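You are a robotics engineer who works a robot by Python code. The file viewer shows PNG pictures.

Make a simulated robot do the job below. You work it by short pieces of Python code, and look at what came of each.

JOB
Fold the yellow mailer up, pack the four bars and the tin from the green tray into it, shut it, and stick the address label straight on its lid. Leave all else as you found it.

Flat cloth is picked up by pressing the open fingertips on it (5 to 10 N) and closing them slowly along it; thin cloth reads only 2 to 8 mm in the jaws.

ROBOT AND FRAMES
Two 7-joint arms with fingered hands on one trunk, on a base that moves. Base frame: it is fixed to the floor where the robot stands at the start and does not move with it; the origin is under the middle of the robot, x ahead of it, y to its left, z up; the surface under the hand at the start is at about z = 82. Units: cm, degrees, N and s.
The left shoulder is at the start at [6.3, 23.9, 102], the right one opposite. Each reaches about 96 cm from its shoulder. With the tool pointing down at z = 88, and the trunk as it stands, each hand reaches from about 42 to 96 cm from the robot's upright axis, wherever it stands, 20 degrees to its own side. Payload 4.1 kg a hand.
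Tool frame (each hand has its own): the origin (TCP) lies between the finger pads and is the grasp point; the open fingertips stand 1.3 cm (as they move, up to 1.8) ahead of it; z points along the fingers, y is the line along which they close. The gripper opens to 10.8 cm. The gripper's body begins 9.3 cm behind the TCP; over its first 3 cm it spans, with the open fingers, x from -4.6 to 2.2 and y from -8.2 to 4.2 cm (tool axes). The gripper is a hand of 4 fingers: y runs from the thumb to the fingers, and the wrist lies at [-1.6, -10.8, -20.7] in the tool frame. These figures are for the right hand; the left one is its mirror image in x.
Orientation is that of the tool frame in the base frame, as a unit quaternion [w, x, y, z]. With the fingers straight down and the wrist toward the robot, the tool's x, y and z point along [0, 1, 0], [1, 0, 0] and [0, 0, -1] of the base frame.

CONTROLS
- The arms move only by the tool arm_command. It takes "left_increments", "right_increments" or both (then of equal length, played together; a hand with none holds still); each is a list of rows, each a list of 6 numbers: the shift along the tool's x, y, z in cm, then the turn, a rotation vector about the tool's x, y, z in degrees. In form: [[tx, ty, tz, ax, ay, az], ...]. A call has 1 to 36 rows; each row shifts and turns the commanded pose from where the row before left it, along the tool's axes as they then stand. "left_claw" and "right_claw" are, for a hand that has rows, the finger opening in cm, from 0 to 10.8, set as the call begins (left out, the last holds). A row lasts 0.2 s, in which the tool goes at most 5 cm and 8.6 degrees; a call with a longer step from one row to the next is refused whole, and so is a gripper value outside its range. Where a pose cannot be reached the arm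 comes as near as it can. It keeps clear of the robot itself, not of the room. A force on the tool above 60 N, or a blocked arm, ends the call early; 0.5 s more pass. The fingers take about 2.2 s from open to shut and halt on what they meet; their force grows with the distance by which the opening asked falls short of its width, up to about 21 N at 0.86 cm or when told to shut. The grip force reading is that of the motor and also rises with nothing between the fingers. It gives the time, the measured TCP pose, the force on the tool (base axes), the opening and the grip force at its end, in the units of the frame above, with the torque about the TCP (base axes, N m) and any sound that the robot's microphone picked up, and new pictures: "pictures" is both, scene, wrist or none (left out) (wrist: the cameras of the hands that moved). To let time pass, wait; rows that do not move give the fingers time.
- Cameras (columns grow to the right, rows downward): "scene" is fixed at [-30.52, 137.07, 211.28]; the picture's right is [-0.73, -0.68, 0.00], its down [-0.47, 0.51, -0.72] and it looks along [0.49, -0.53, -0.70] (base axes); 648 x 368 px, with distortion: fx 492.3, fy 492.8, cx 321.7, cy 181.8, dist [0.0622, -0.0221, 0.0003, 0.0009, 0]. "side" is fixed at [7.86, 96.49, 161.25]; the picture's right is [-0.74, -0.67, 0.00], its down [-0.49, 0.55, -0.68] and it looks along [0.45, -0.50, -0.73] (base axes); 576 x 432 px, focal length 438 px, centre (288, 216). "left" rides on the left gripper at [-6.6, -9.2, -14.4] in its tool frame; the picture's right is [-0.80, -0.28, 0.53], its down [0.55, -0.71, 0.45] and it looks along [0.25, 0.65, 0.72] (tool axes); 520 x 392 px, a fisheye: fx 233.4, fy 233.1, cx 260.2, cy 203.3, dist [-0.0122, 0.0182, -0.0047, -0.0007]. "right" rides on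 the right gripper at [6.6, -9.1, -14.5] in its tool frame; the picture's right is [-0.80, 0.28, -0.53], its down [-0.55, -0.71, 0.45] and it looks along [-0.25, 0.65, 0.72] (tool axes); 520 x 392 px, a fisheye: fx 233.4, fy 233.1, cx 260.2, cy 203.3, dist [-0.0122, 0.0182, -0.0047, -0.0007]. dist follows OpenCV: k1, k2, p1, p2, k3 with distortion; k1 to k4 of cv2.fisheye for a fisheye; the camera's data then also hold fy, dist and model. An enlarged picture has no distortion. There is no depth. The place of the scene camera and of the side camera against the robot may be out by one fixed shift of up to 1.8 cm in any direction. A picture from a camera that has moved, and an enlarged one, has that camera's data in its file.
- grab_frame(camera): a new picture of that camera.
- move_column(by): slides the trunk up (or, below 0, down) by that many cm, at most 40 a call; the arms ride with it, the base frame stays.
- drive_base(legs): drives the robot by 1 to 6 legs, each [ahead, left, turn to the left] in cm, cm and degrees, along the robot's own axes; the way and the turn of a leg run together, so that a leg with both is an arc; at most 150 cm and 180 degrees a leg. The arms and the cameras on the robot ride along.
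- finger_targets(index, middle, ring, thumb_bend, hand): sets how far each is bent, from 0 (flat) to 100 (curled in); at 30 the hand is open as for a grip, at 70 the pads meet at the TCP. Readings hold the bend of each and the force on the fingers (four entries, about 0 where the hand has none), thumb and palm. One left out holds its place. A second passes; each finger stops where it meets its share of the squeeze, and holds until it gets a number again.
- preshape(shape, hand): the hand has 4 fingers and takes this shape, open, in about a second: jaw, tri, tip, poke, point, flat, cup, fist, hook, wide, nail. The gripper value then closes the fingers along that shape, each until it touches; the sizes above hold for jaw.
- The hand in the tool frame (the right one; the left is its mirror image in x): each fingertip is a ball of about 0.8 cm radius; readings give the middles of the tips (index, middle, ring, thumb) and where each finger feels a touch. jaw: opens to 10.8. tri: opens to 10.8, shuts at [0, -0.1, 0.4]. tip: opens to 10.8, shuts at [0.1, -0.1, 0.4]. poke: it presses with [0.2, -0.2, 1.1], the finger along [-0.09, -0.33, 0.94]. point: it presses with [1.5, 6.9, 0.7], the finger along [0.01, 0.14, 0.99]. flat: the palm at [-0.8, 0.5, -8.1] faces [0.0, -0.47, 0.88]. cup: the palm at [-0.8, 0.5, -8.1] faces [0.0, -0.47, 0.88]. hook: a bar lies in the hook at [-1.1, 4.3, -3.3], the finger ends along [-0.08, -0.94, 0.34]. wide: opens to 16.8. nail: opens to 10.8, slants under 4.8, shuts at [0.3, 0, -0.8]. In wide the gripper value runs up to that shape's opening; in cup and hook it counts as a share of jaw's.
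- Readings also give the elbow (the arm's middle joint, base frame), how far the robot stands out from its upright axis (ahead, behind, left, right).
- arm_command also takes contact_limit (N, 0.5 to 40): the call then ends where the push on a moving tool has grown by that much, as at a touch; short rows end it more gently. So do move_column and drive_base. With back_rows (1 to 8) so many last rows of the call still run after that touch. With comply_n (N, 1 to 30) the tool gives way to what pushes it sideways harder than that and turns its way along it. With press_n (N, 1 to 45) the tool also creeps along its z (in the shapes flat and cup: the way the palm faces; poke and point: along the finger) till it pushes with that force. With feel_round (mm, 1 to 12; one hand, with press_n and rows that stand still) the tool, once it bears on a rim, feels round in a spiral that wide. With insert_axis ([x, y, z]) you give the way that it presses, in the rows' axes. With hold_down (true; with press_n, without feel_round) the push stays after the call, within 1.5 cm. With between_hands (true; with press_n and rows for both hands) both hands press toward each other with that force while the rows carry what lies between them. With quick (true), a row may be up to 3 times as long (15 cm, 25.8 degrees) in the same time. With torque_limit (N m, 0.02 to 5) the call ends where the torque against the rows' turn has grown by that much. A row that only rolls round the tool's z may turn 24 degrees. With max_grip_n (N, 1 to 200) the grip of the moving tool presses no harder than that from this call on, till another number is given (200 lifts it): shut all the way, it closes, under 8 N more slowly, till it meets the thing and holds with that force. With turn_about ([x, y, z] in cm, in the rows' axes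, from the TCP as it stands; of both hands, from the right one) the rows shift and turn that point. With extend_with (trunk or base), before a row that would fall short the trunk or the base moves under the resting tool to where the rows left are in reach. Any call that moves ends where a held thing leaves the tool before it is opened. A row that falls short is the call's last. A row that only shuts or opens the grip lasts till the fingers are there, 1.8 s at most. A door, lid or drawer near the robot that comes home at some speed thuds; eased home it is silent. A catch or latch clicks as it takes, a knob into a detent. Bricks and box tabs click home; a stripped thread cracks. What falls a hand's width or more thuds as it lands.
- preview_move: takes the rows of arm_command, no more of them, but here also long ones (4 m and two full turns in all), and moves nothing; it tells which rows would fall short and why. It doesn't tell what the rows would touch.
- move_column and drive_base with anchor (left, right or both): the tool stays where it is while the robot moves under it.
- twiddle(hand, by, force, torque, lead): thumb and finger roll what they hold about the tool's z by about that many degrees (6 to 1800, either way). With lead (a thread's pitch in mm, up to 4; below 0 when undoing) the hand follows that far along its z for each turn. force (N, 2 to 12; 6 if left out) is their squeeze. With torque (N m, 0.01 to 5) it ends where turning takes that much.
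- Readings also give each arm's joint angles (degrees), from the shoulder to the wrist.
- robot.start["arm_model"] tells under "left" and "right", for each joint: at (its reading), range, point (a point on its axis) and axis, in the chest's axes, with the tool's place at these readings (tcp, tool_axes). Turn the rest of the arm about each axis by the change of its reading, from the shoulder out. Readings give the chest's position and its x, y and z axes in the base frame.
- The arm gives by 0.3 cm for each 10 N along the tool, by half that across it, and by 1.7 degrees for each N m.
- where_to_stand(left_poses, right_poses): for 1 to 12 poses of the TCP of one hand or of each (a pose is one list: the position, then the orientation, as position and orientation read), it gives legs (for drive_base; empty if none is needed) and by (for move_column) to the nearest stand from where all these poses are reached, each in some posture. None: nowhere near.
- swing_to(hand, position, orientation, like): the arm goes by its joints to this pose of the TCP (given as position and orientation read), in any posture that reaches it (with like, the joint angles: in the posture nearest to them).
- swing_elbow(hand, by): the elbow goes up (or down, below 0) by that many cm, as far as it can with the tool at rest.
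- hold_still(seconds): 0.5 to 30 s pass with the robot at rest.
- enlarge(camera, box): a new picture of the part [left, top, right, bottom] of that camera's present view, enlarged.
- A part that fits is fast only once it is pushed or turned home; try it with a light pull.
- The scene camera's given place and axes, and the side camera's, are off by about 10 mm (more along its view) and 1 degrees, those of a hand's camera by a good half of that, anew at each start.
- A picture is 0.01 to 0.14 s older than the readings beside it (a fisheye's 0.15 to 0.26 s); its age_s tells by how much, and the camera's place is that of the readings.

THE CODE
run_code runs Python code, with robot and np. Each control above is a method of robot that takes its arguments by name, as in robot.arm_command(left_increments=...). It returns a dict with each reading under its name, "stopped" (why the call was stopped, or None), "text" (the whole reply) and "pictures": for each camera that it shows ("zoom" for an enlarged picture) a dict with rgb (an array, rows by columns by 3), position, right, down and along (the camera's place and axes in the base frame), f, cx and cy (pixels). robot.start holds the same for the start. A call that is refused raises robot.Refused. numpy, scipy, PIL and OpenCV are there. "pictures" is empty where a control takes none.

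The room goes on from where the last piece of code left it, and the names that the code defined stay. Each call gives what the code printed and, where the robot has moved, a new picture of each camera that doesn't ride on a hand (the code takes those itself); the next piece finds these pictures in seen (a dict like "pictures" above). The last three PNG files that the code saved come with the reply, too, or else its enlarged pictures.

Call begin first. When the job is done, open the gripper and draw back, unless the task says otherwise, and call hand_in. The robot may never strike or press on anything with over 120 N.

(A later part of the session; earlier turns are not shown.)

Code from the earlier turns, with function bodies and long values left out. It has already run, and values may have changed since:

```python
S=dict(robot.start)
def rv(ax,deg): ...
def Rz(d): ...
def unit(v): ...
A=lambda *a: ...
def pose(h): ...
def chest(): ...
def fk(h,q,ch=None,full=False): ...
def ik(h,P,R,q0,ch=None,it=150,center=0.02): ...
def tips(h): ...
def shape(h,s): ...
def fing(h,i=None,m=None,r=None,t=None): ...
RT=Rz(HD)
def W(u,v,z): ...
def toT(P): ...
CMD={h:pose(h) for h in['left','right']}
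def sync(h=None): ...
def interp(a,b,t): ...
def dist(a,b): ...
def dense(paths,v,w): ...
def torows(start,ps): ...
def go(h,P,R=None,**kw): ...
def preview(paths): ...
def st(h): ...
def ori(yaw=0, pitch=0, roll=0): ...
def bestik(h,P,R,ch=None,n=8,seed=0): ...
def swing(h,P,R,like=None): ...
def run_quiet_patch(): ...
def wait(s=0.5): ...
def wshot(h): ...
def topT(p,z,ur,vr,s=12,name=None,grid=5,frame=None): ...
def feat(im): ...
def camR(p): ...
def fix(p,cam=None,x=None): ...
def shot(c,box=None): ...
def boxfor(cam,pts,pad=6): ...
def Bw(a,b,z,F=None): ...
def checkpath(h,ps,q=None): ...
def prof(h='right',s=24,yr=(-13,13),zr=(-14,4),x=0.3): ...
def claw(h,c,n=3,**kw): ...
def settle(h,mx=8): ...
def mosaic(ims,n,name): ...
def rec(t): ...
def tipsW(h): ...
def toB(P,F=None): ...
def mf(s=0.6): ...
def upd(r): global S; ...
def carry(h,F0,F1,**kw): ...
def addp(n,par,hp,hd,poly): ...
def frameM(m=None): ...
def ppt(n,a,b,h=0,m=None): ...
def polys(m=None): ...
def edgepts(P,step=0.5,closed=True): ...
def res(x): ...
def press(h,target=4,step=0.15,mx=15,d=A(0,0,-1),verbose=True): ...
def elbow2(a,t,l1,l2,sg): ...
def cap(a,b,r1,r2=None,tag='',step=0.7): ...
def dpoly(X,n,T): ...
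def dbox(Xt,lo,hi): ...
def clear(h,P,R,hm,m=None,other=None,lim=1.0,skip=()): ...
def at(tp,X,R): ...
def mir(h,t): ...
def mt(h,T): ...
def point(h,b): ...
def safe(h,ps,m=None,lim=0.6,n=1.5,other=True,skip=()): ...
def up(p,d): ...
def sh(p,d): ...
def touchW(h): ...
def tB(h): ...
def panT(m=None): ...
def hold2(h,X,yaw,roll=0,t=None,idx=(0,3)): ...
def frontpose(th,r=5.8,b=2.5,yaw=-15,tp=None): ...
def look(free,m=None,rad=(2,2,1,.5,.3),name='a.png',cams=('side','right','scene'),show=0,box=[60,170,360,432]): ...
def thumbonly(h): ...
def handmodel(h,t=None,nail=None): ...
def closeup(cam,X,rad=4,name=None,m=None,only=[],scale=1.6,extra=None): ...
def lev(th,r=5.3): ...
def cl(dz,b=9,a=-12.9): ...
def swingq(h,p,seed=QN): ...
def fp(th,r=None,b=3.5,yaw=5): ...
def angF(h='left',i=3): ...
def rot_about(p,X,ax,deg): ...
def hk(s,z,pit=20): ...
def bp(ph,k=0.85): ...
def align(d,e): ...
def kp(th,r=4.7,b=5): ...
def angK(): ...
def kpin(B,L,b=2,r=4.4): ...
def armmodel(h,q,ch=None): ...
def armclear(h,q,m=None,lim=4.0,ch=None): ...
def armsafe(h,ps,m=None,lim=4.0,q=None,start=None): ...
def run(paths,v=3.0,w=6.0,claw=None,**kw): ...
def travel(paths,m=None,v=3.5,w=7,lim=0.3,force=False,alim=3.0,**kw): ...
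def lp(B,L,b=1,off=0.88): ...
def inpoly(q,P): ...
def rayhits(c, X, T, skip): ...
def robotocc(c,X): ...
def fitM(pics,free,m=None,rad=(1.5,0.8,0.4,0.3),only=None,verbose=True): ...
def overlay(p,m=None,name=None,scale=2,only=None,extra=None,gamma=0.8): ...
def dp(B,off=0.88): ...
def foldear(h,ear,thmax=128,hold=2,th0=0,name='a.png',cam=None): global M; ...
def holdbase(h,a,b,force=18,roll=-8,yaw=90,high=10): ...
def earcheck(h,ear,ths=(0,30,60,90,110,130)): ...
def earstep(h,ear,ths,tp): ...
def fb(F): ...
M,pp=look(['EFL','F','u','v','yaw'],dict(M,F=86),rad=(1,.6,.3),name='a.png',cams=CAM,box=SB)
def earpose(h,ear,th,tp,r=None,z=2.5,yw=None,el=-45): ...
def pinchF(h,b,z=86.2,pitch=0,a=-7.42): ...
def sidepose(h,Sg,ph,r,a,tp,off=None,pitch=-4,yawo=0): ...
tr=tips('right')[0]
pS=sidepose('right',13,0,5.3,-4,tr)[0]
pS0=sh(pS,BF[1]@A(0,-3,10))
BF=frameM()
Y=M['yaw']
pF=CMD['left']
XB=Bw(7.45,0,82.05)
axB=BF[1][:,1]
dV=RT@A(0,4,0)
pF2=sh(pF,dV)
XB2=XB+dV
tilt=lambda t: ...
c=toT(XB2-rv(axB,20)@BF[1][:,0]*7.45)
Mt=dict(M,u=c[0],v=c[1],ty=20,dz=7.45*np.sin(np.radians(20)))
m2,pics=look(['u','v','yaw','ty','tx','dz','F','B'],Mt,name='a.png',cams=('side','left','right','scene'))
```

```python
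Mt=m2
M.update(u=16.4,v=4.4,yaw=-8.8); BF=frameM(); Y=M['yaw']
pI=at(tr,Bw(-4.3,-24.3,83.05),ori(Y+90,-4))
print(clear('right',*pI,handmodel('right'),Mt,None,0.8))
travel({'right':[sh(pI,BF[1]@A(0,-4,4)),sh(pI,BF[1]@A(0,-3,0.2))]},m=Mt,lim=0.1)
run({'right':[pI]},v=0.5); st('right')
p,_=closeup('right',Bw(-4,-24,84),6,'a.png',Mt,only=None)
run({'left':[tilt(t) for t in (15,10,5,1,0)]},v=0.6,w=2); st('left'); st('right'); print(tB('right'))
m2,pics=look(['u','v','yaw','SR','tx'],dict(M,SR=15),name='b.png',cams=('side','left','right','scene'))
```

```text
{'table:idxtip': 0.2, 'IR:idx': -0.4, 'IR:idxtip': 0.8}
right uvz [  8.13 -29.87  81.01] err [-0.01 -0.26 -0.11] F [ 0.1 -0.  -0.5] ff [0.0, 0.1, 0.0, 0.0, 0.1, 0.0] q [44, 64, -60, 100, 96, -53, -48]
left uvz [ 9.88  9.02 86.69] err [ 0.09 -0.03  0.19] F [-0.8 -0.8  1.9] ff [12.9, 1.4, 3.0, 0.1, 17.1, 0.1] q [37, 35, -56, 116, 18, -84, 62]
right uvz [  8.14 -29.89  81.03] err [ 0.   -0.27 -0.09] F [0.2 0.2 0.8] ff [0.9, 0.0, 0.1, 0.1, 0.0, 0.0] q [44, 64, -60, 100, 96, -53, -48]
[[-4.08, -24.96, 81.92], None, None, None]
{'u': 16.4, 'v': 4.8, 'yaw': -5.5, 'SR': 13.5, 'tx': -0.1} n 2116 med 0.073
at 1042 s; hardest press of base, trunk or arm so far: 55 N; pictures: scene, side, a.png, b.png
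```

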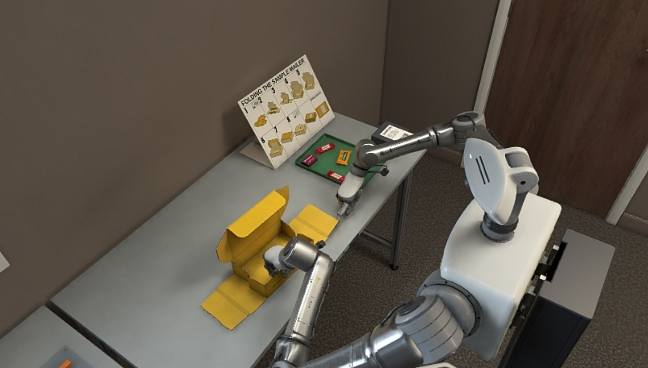

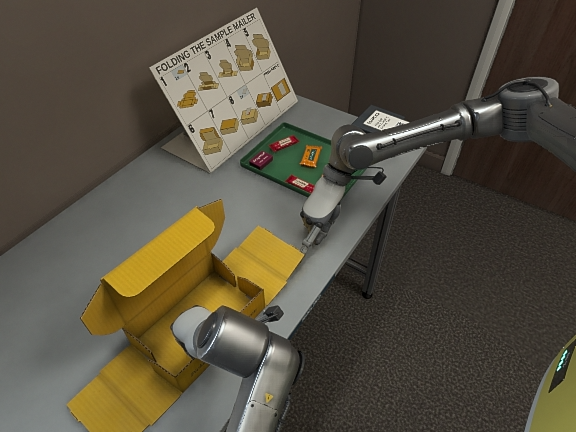

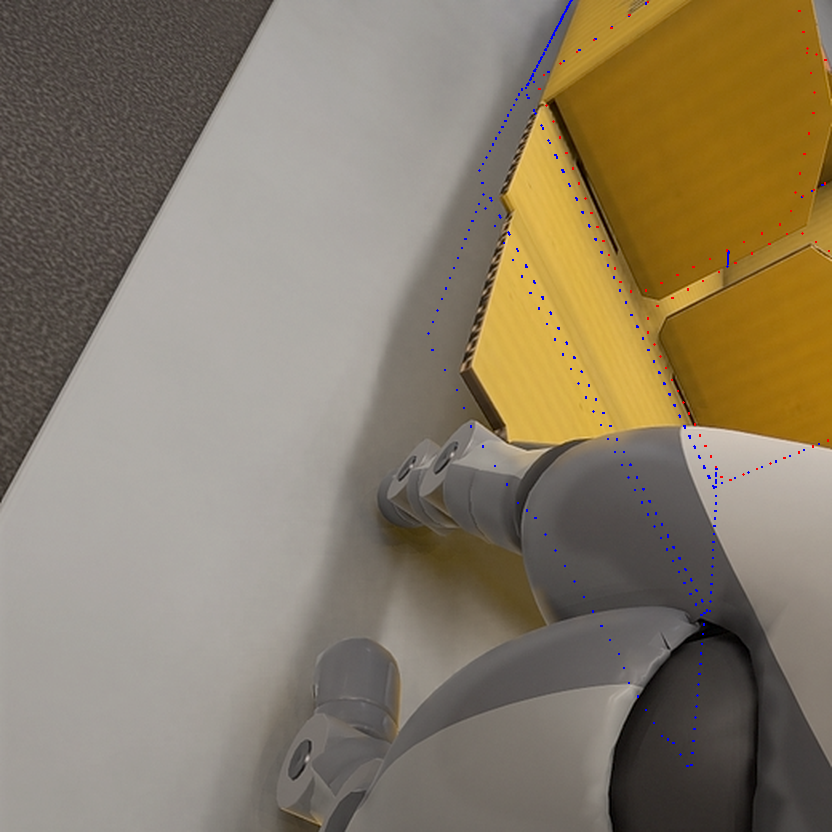

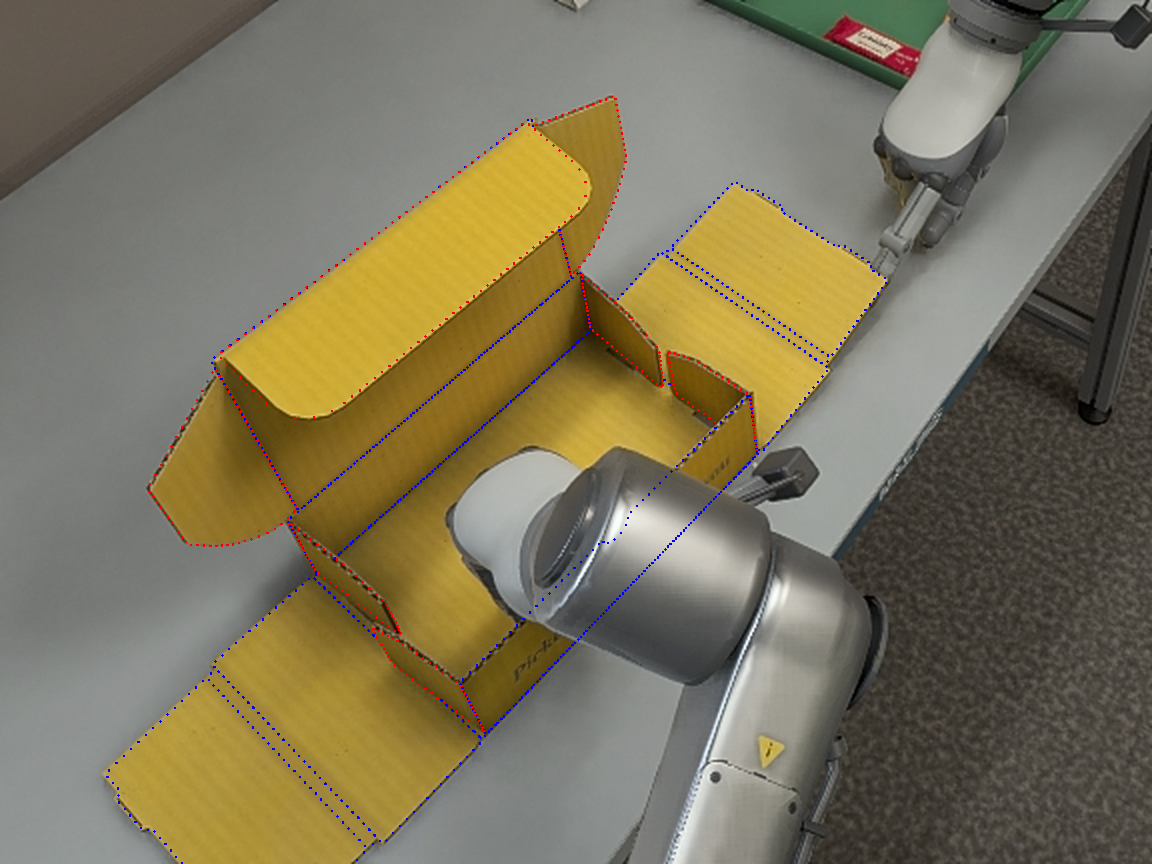

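```python
def pressW(h,N,step=0.1,mx=12):
    for k in range(mx):
        go(h,CMD[h][0]+A(0,0,-step)); f=mf(0.5)[h]
        if f[2]>N: break
    print('pressW',h,f,S[h+'_finger forces'],np.round(toT(CMD[h][0]),2))
pressW('left',7)
m2,pics=look(['u','v','yaw','SR'],m2,name=None,cams=('side','left','right','scene'))
M.update({k:m2[k] for k in('u','v','yaw')}); BF=frameM(); Y=M['yaw']
print(toB(tipsW('right')[0]),toB(pose('right')[0]+pose('right')[1]@tr))
def sp(Sg,ph=0,r=5.2,a=-4.3,h='right',tp=None,**k):
    tp=tr if tp is None else tp
    rel=np.radians(max(0,45-Sg-ph)); off=0.88/np.cos(rel)+(6.9-r)*np.tan(rel)+np.interp(Sg+ph,[45,60],[0.15,0])
    return sidepose(h,Sg,ph,r,a,tp,off=off,**k)[0]
for Sg,a in [(18,-5.5),(24,-5.2),(30,-4.8),(37,-4.4),(45,-4)]:
    run({'right':[sp(Sg,0,5.2,a)]},v=0.5,w=3); print(Sg,S['right_finger forces'],tB('right')[0],np.round(toB(tipsW('right')[0]),1),S['left_wrist_force'])
m2,pics=look(['u','v','yaw','SR','TR'],dict(M,SR=43),name='a.png',cams=('side','left','right','scene'))
```

```text
pressW left [-1.46  0.52  7.6 ] [15.5, 2.1, 2.0, 0.0, 19.1, 0.0] [ 9.79  9.05 86.  ]
{'u': 16.2, 'v': 4.5, 'yaw': -8.0, 'SR': 14.9} n 2093 med 0.085
[ -3.94258552 -24.43707151  82.92592304] [ -4.35263076 -24.40939044  82.83538763]
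18 [0.8, 0.1, 0.0, 0.1, 0.1, 0.0] [-4.89, -25.36, 85.93] [ -5.  -24.4  83.9] [0.3, 0.8, 9.0]
24 [0.6, 0.1, 0.1, 0.1, 0.0, 0.0] [-5.15, -24.74, 87.09] [ -5.1 -24.5  85.2] [0.3, -0.4, 7.6]
30 [1.7, 0.0, 0.0, 0.0, 0.0, 0.0] [-5.02, -24.11, 88.51] [ -5.2 -23.7  86.9] [1.1, 2.7, 7.3]
37 [1.1, 0.1, 0.1, 0.1, 0.0, 0.1] [-4.5, -23.35, 90.01] [ -4.6 -22.9  88.3] [0.7, 1.0, 6.0]
45 [1.1, 0.1, 0.1, 0.0, 0.0, 0.0] [-2.92, -20.83, 90.99] [ -3.3 -21.4  90.2] [-0.1, 0.4, 6.1]
{'u': 16.2, 'v': 4.5, 'yaw': -7.5, 'SR': 37.8, 'TR': 12.9} n 2067 med 0.063
at 1056 s; hardest press of base, trunk or arm so far: 55 N; pictures: scene, side, a.png
```

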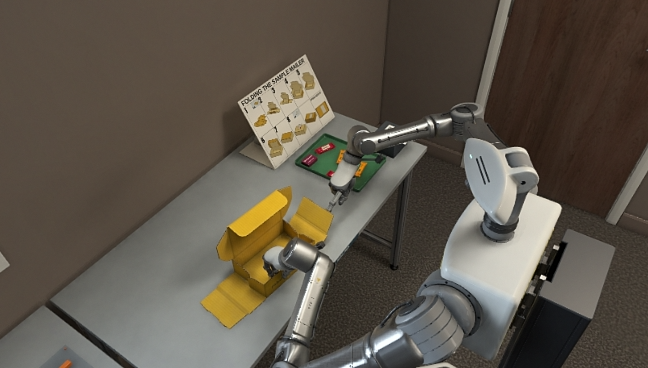

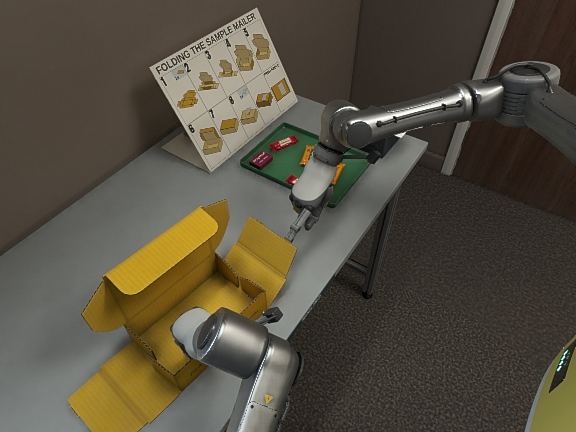

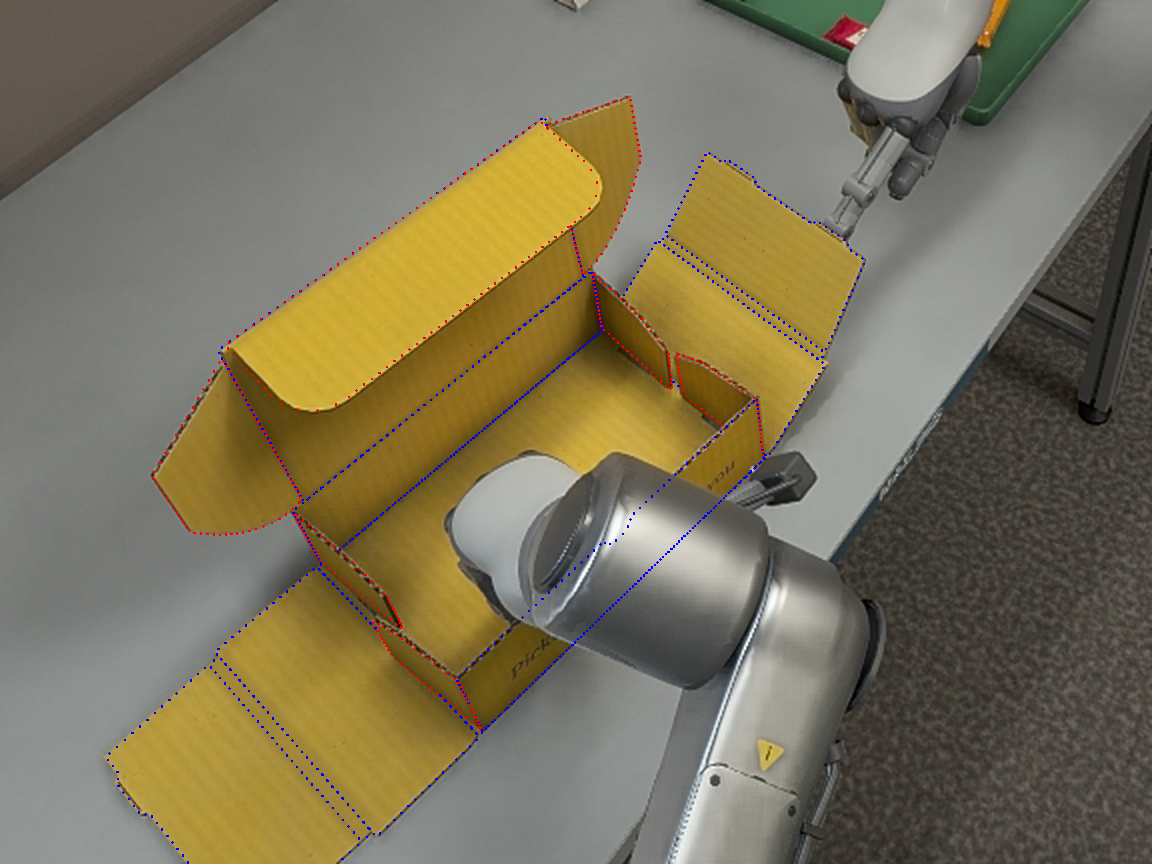

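```python
M.update({k:m2[k] for k in('u','v','yaw')}); BF=frameM(); Y=M['yaw']
for Sg,ph,a in [(47,10,-3.5),(55,12,-3),(63,13,-2.5),(71,13,-2.2),(79,14,-2)]:
    run({'right':[sp(Sg,ph,5.0,a)]},v=0.6,w=3); print(Sg,S['right_finger forces'],tB('right')[0],np.round(toB(tipsW('right')[0]),1),S['left_wrist_force'])
    if S['right_finger forces'][0]>3.5: break
m2,pics=look(['u','v','yaw','SR','TR','B','L','DR'],dict(M,SR=Sg,TR=13,B=90),name='a.png',cams=('side','left','right','scene'))
overlay(pics[2],m2,'b.png')
```

```text
47 [1.1, 0.0, 0.0, 0.0, 0.1, 0.0] [-2.79, -20.25, 91.27] [ -2.9 -20.8  90.7] [0.6, -0.6, 5.4]
55 [1.0, 0.0, 0.0, 0.0, 0.0, 0.0] [-2.1, -18.01, 91.99] [ -2.5 -18.9  92. ] [0.2, 1.1, 5.2]
63 [0.9, 0.0, 0.1, 0.0, 0.1, 0.1] [-2.05, -16.71, 93.0] [ -2.5 -17.6  93. ] [-0.1, 0.1, 6.4]
71 [0.9, 0.0, 0.0, 0.0, 0.0, 0.0] [-1.66, -14.24, 94.02] [ -2.1 -15.2  94.2] [-0.3, 0.3, 6.1]
79 [0.7, 0.1, 0.1, 0.0, 0.1, 0.0] [-1.79, -12.64, 94.41] [ -2.2 -13.5  94.6] [1.2, -0.3, 5.6]
{'u': 16.2, 'v': 4.5, 'yaw': -7.9, 'SR': 78.7, 'TR': 14.0, 'B': 91.3, 'L': -2.5, 'DR': 3.1} n 1901 med 0.067
at 1063 s; hardest press of base, trunk or arm so far: 55 N; pictures: scene, side, a.png, b.png
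```

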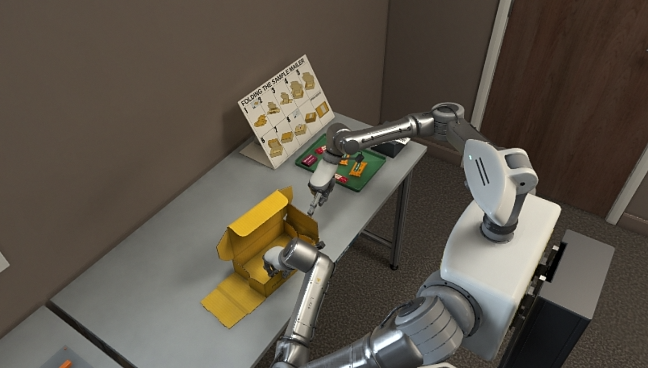

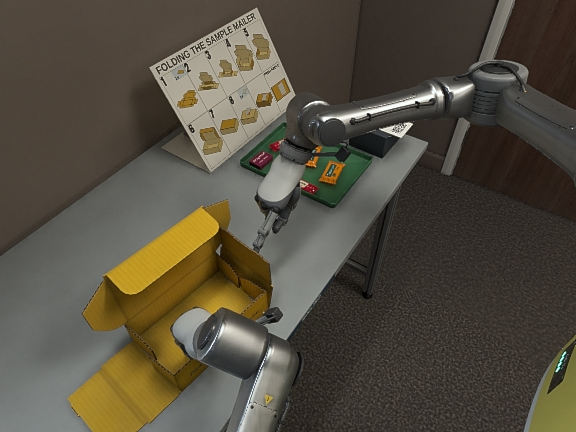

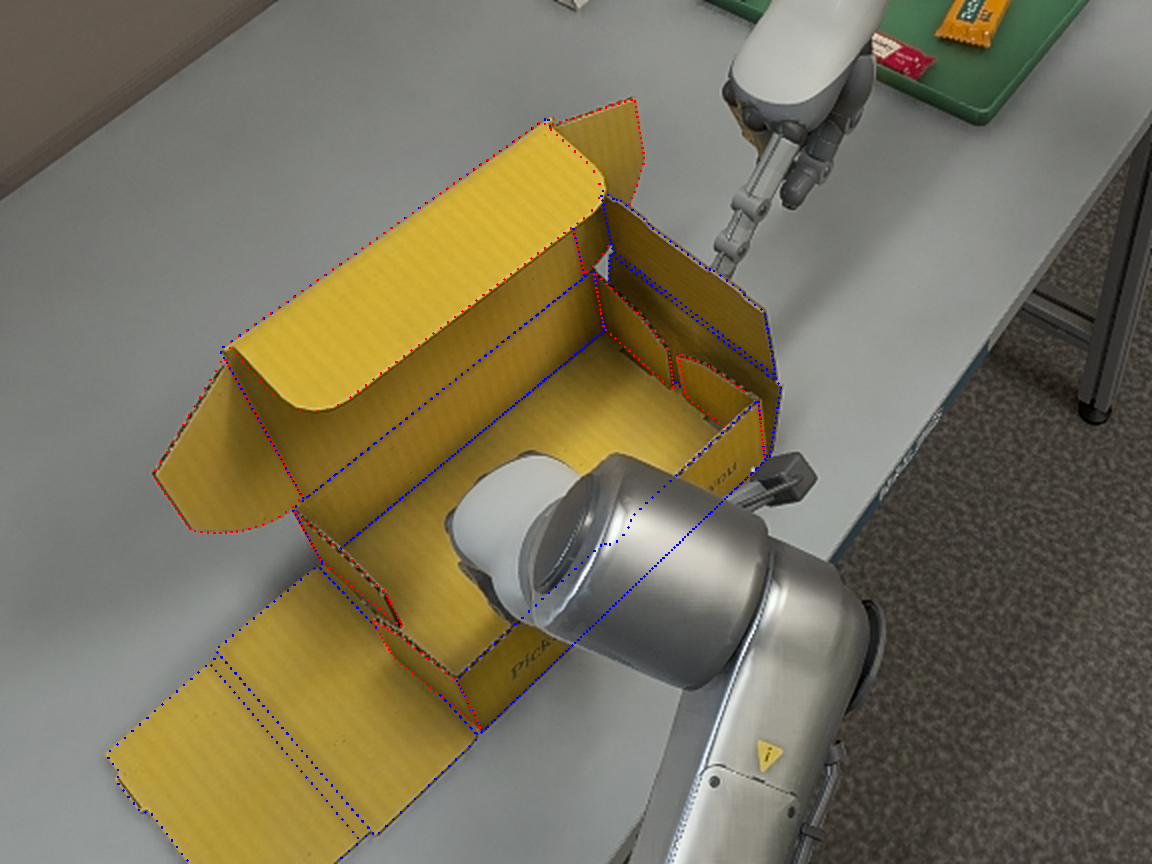

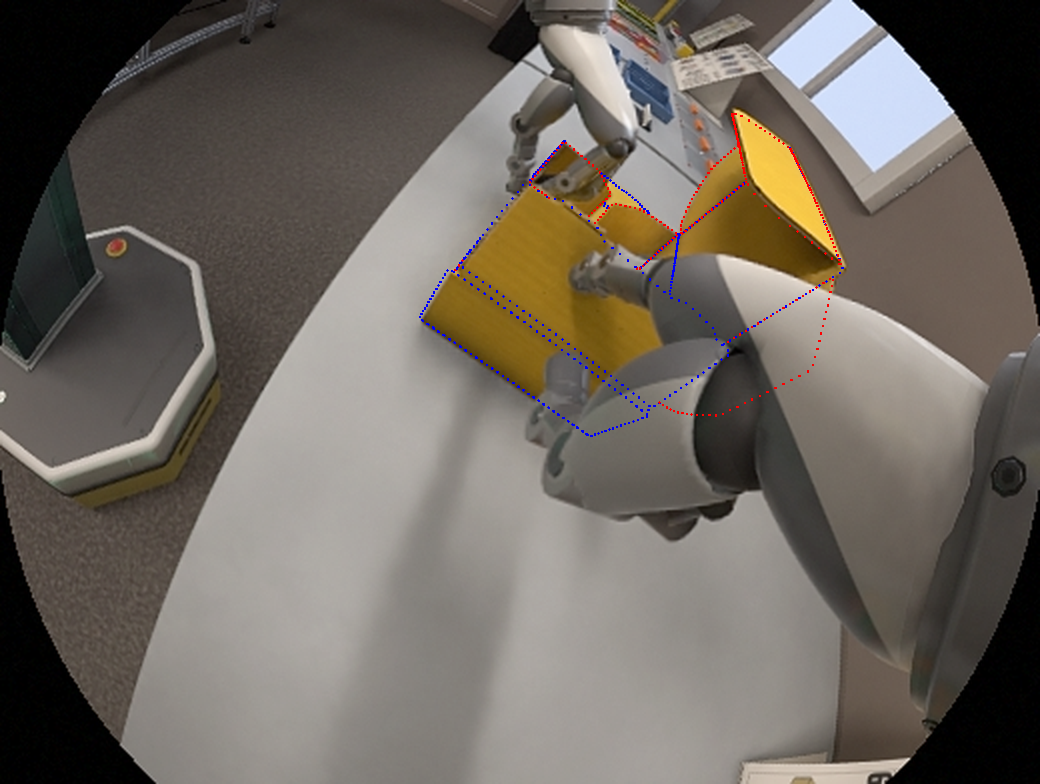

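```python
M.update({k:m2[k] for k in('u','v','yaw','B','L','DR')}); BF=frameM(); Y=M['yaw']
for Sg,ph,a in [(87,15,-2),(91,22,-2),(91,34,-2),(91,46,-2),(91,58,-2)]:
    run({'right':[sp(Sg,ph,5.0,a)]},v=0.6,w=3); print(Sg,ph,S['right_finger forces'],tB('right')[0],np.round(toB(tipsW('right')[0]),1),S['left_wrist_force'])
    if S['right_finger forces'][0]>4.5: break
m2,pics=look(['u','v','yaw','SR','TR','IR','B','L'],dict(M,SR=Sg,TR=ph/2-3,IR=ph/2-3),name='a.png',cams=('side','left','right','scene'))
overlay(pics[2],m2,'b.png')
```

```text
87 15 [0.7, 0.0, 0.0, 0.1, 0.0, 0.0] [-1.3, -10.69, 94.73] [ -1.7 -11.6  94.8] [0.1, -0.2, 5.4]
91 22 [1.7, 0.1, 0.0, 0.1, 0.0, 0.0] [-1.72, -9.42, 94.15] [ -1.6 -10.4  94.2] [-0.5, -0.5, 5.8]
91 34 [1.6, 0.0, 0.0, 0.0, 0.0, 0.0] [-2.11, -8.36, 93.98] [-1.7 -9.2 94.1] [-0.3, -0.4, 4.9]
91 46 [2.2, 0.0, 0.0, 0.0, 0.0, 0.0] [-1.67, -7.23, 93.53] [-2.  -8.1 93.9] [0.7, -1.5, 5.1]
91 58 [2.1, 0.0, 0.0, 0.0, 0.1, 0.0] [-2.4, -6.73, 92.56] [-2.4 -7.1 93. ] [1.1, 1.4, 5.3]
{'u': 16.2, 'v': 4.5, 'yaw': -7.8, 'SR': 88.3, 'TR': 36.2, 'IR': 23.1, 'B': 91.4, 'L': -2.6} n 2023 med 0.062
at 1068 s; hardest press of base, trunk or arm so far: 55 N; pictures: scene, side, a.png, b.png
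```

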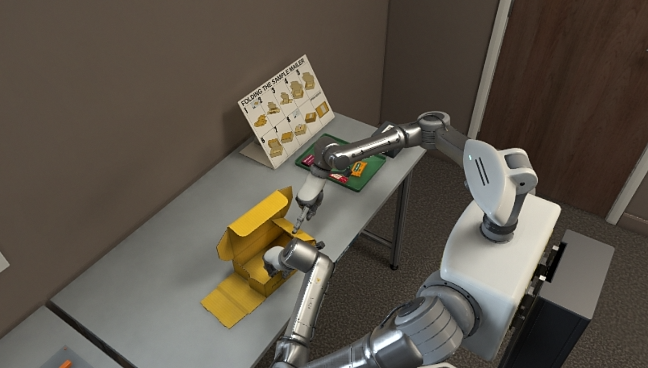

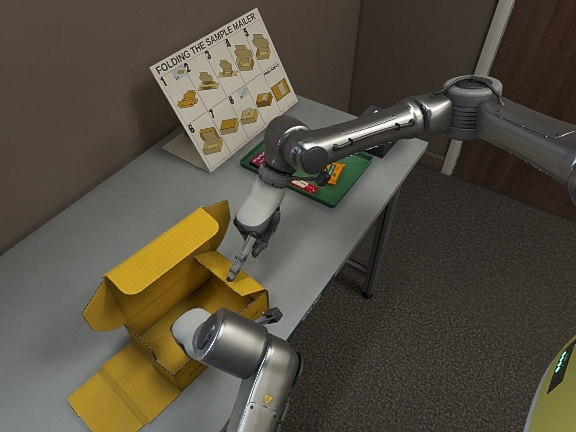

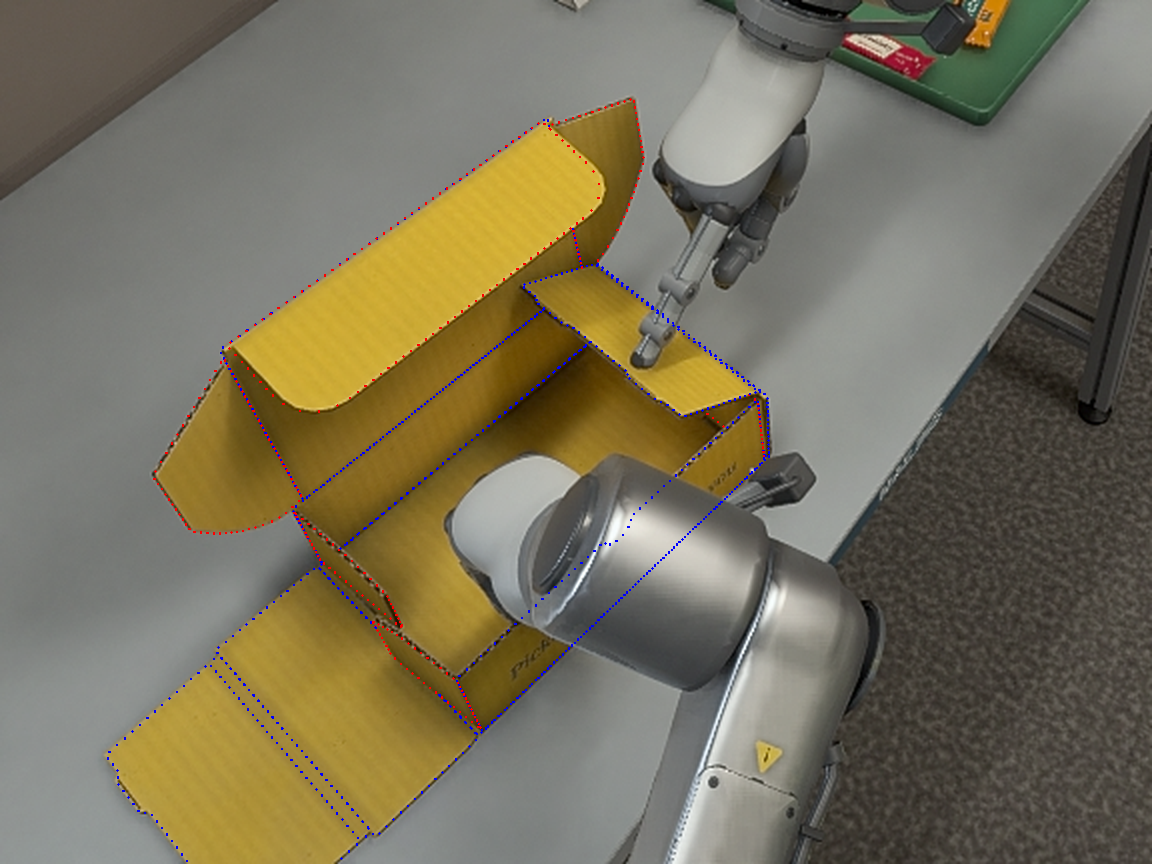

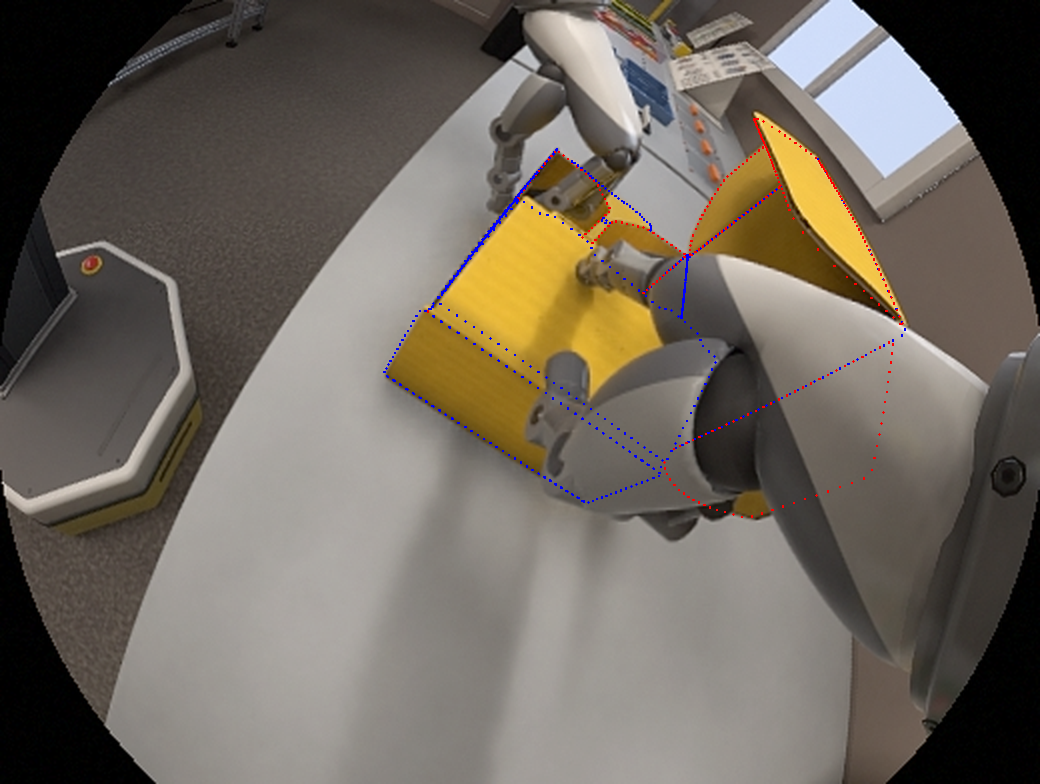

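```python
m3,pics=look(['F'],m2,name=None,cams=('side','left','right','scene'))
run({'left':[rot_about(CMD['left'],Bw(-7.4,3.5,82.15),BF[1][:,1],-3)]},w=1); st('left')
m3,pics=look(['u','v','yaw','F','B','L'],m3,name=None,cams=('side','left','right','scene'))
M.update({k:m3[k] for k in('u','v','yaw','F','B','L')}); BF=frameM(); Y=M['yaw']
for Sg,ph,a in [(90,70,-1.7),(90,82,-1.4),(90,94,-1.2),(90,106,-1)]:
    run({'right':[sp(Sg,ph,5.0,a)]},v=0.6,w=3); print(Sg,ph,S['right_finger forces'],tB('right')[0],np.round(toB(tipsW('right')[0]),1),S['left_wrist_force'])
    if S['right_finger forces'][0]>4.5: break
m2,pics=look(['u','v','yaw','SR','TR','IR','B','L','F'],dict(M,SR=88,TR=ph/2,IR=ph/2-6),name='a.png',cams=('side','left','right','scene'))
overlay(pics[2],m2,'b.png')
```

```text
{'F': 91.9} n 2023 med 0.063
left uvz [ 9.48  9.06 86.3 ] err [-0.11 -0.01  0.28] F [1.4 1.8 4.8] ff [13.0, 2.2, 2.2, 0.0, 16.7, 0.0] q [36, 35, -57, 117, 14, -82, 63]
{'u': 16.1, 'v': 4.5, 'yaw': -7.7, 'F': 90.4, 'B': 91.3, 'L': -2.6} n 2015 med 0.076
90 70 [2.1, 0.0, 0.1, 0.0, 0.0, 0.0] [-1.57, -6.42, 91.67] [-1.6 -6.6 92.2] [0.9, 1.1, 5.0]
90 82 [1.5, 0.0, 0.0, 0.0, 0.1, 0.0] [-0.99, -6.14, 90.69] [-0.8 -6.2 91.2] [0.5, 0.5, 3.2]
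90 94 [2.2, 0.0, 0.0, 0.1, 0.0, 0.0] [-1.3, -5.99, 89.18] [-1.3 -6.  89.8] [0.5, -0.6, 3.1]
90 106 [1.8, 0.1, 0.1, 0.0, 0.0, 0.1] [-1.18, -6.06, 88.41] [-1.2 -6.  89. ] [0.1, 1.0, 3.5]
{'u': 16.2, 'v': 4.6, 'yaw': -7.0, 'SR': 88.4, 'TR': 87.3, 'IR': 11.7, 'B': 91.0, 'L': -2.0, 'F': 89.8} n 1861 med 0.057
at 1074 s; hardest press of base, trunk or arm so far: 55 N; pictures: scene, side, a.png, b.png
```

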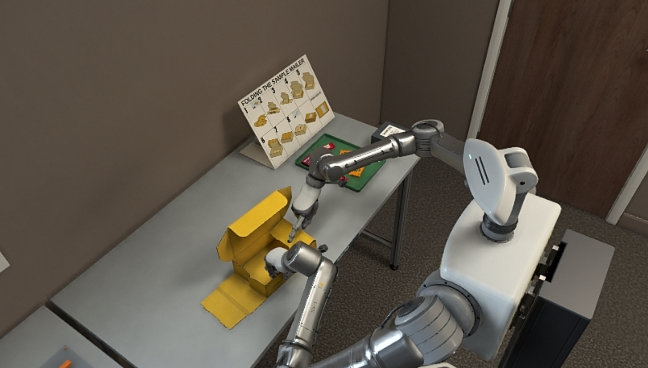

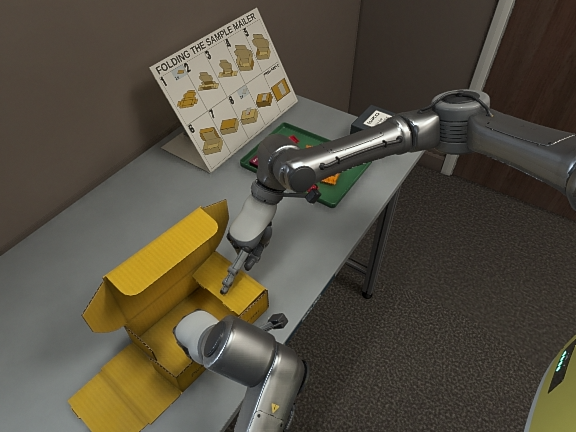

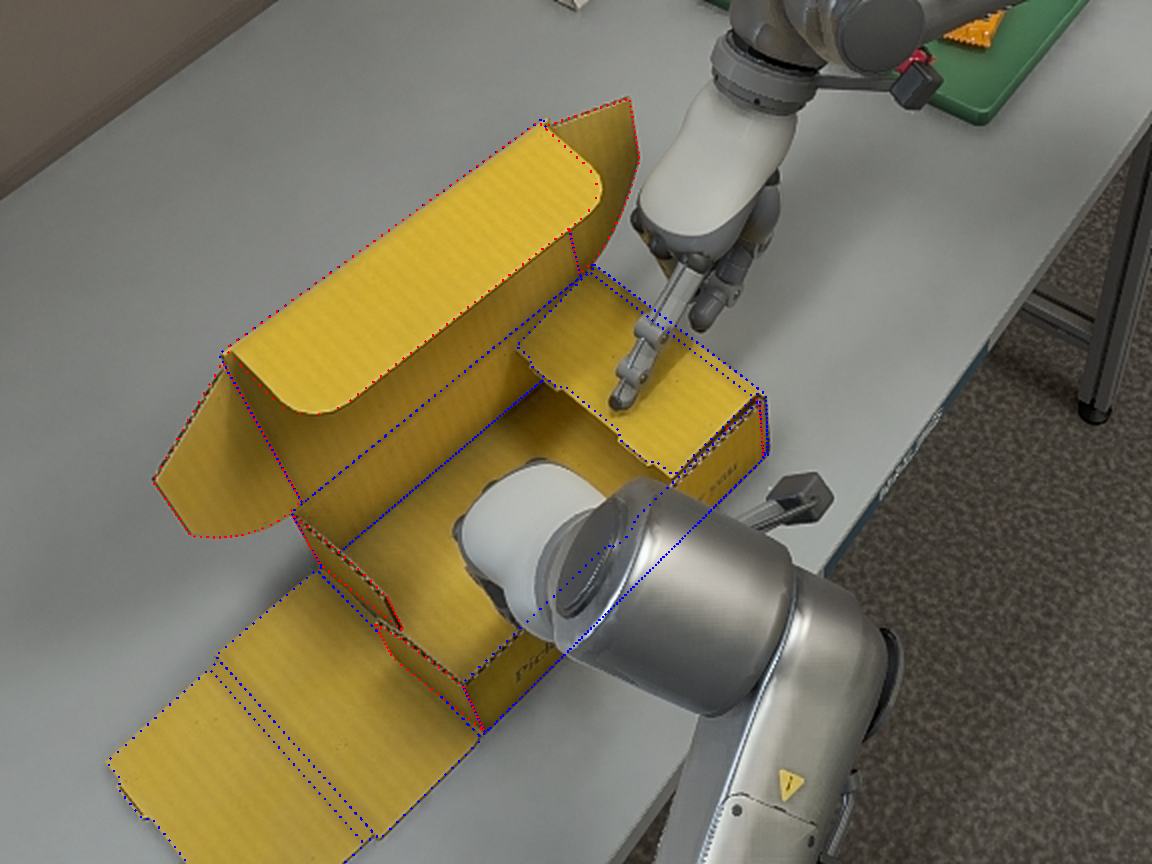

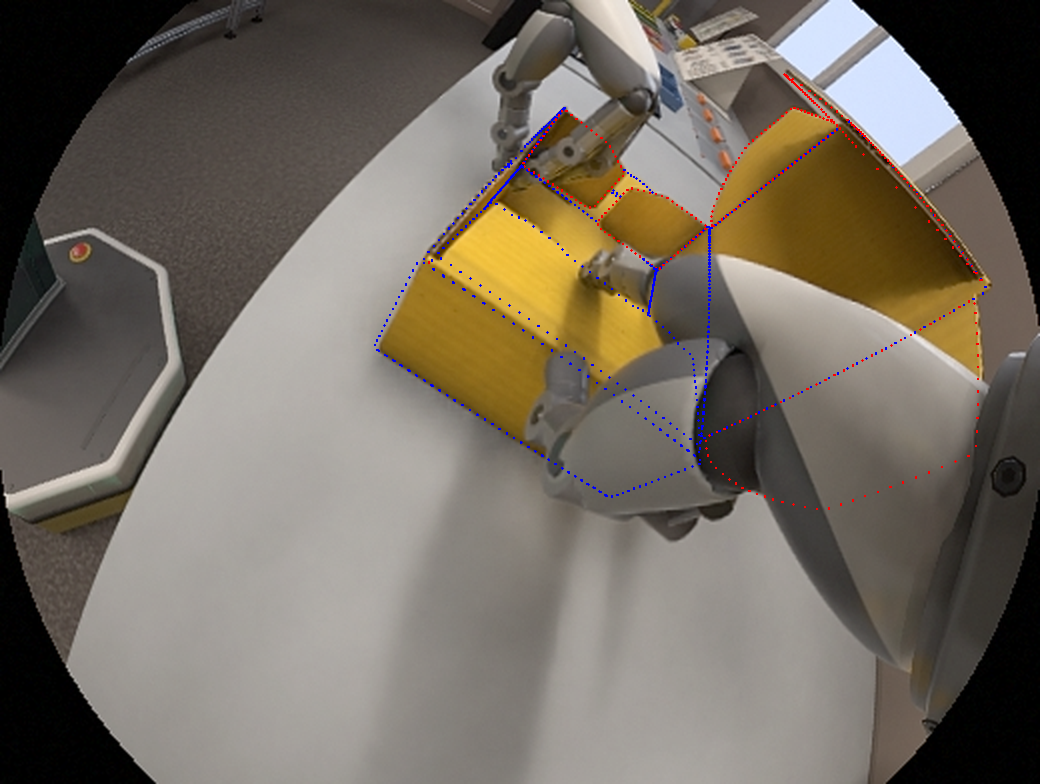

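```python
M.update({k:m2[k] for k in('u','v','yaw','F','B','L')}); BF=frameM(); Y=M['yaw']
wait(30); print(S['right_finger forces'])
run({'right':[sp(90,ph,5.0,-1) for ph in (90,70,50,30)]+[sp(80,25,5,-1),sp(68,20,5,-1)]},v=0.8,w=3); print(S['right_finger forces'])
go('right',CMD['right'][0]+BF[1]@A(0,-3,3))
m2,pics=look(['u','v','yaw','SR','TR','IR','B','L','F'],dict(M,SR=68,TR=28,IR=28),name='a.png',cams=('side','left','right','scene'))
overlay(pics[2],m2,'b.png'); st('left')
```

```text
[0.9, 0.0, 0.1, 0.1, 0.2, 0.1]
[0.0, 0.0, 0.0, 0.1, 0.0, 0.0]
{'u': 16.1, 'v': 4.3, 'yaw': -6.5, 'SR': 65.7, 'TR': 55.2, 'IR': 26.9, 'B': 92.1, 'L': -3.2, 'F': 90.7} n 2220 med 0.066
left uvz [ 9.45  9.02 85.99] err [-0.13 -0.06 -0.03] F [-0.2 -1.3  1.1] ff [11.4, 3.4, 3.0, 0.1, 18.1, 0.0] q [35, 35, -57, 117, 14, -82, 63]
at 1109 s; hardest press of base, trunk or arm so far: 55 N; pictures: scene, side, a.png, b.png
```

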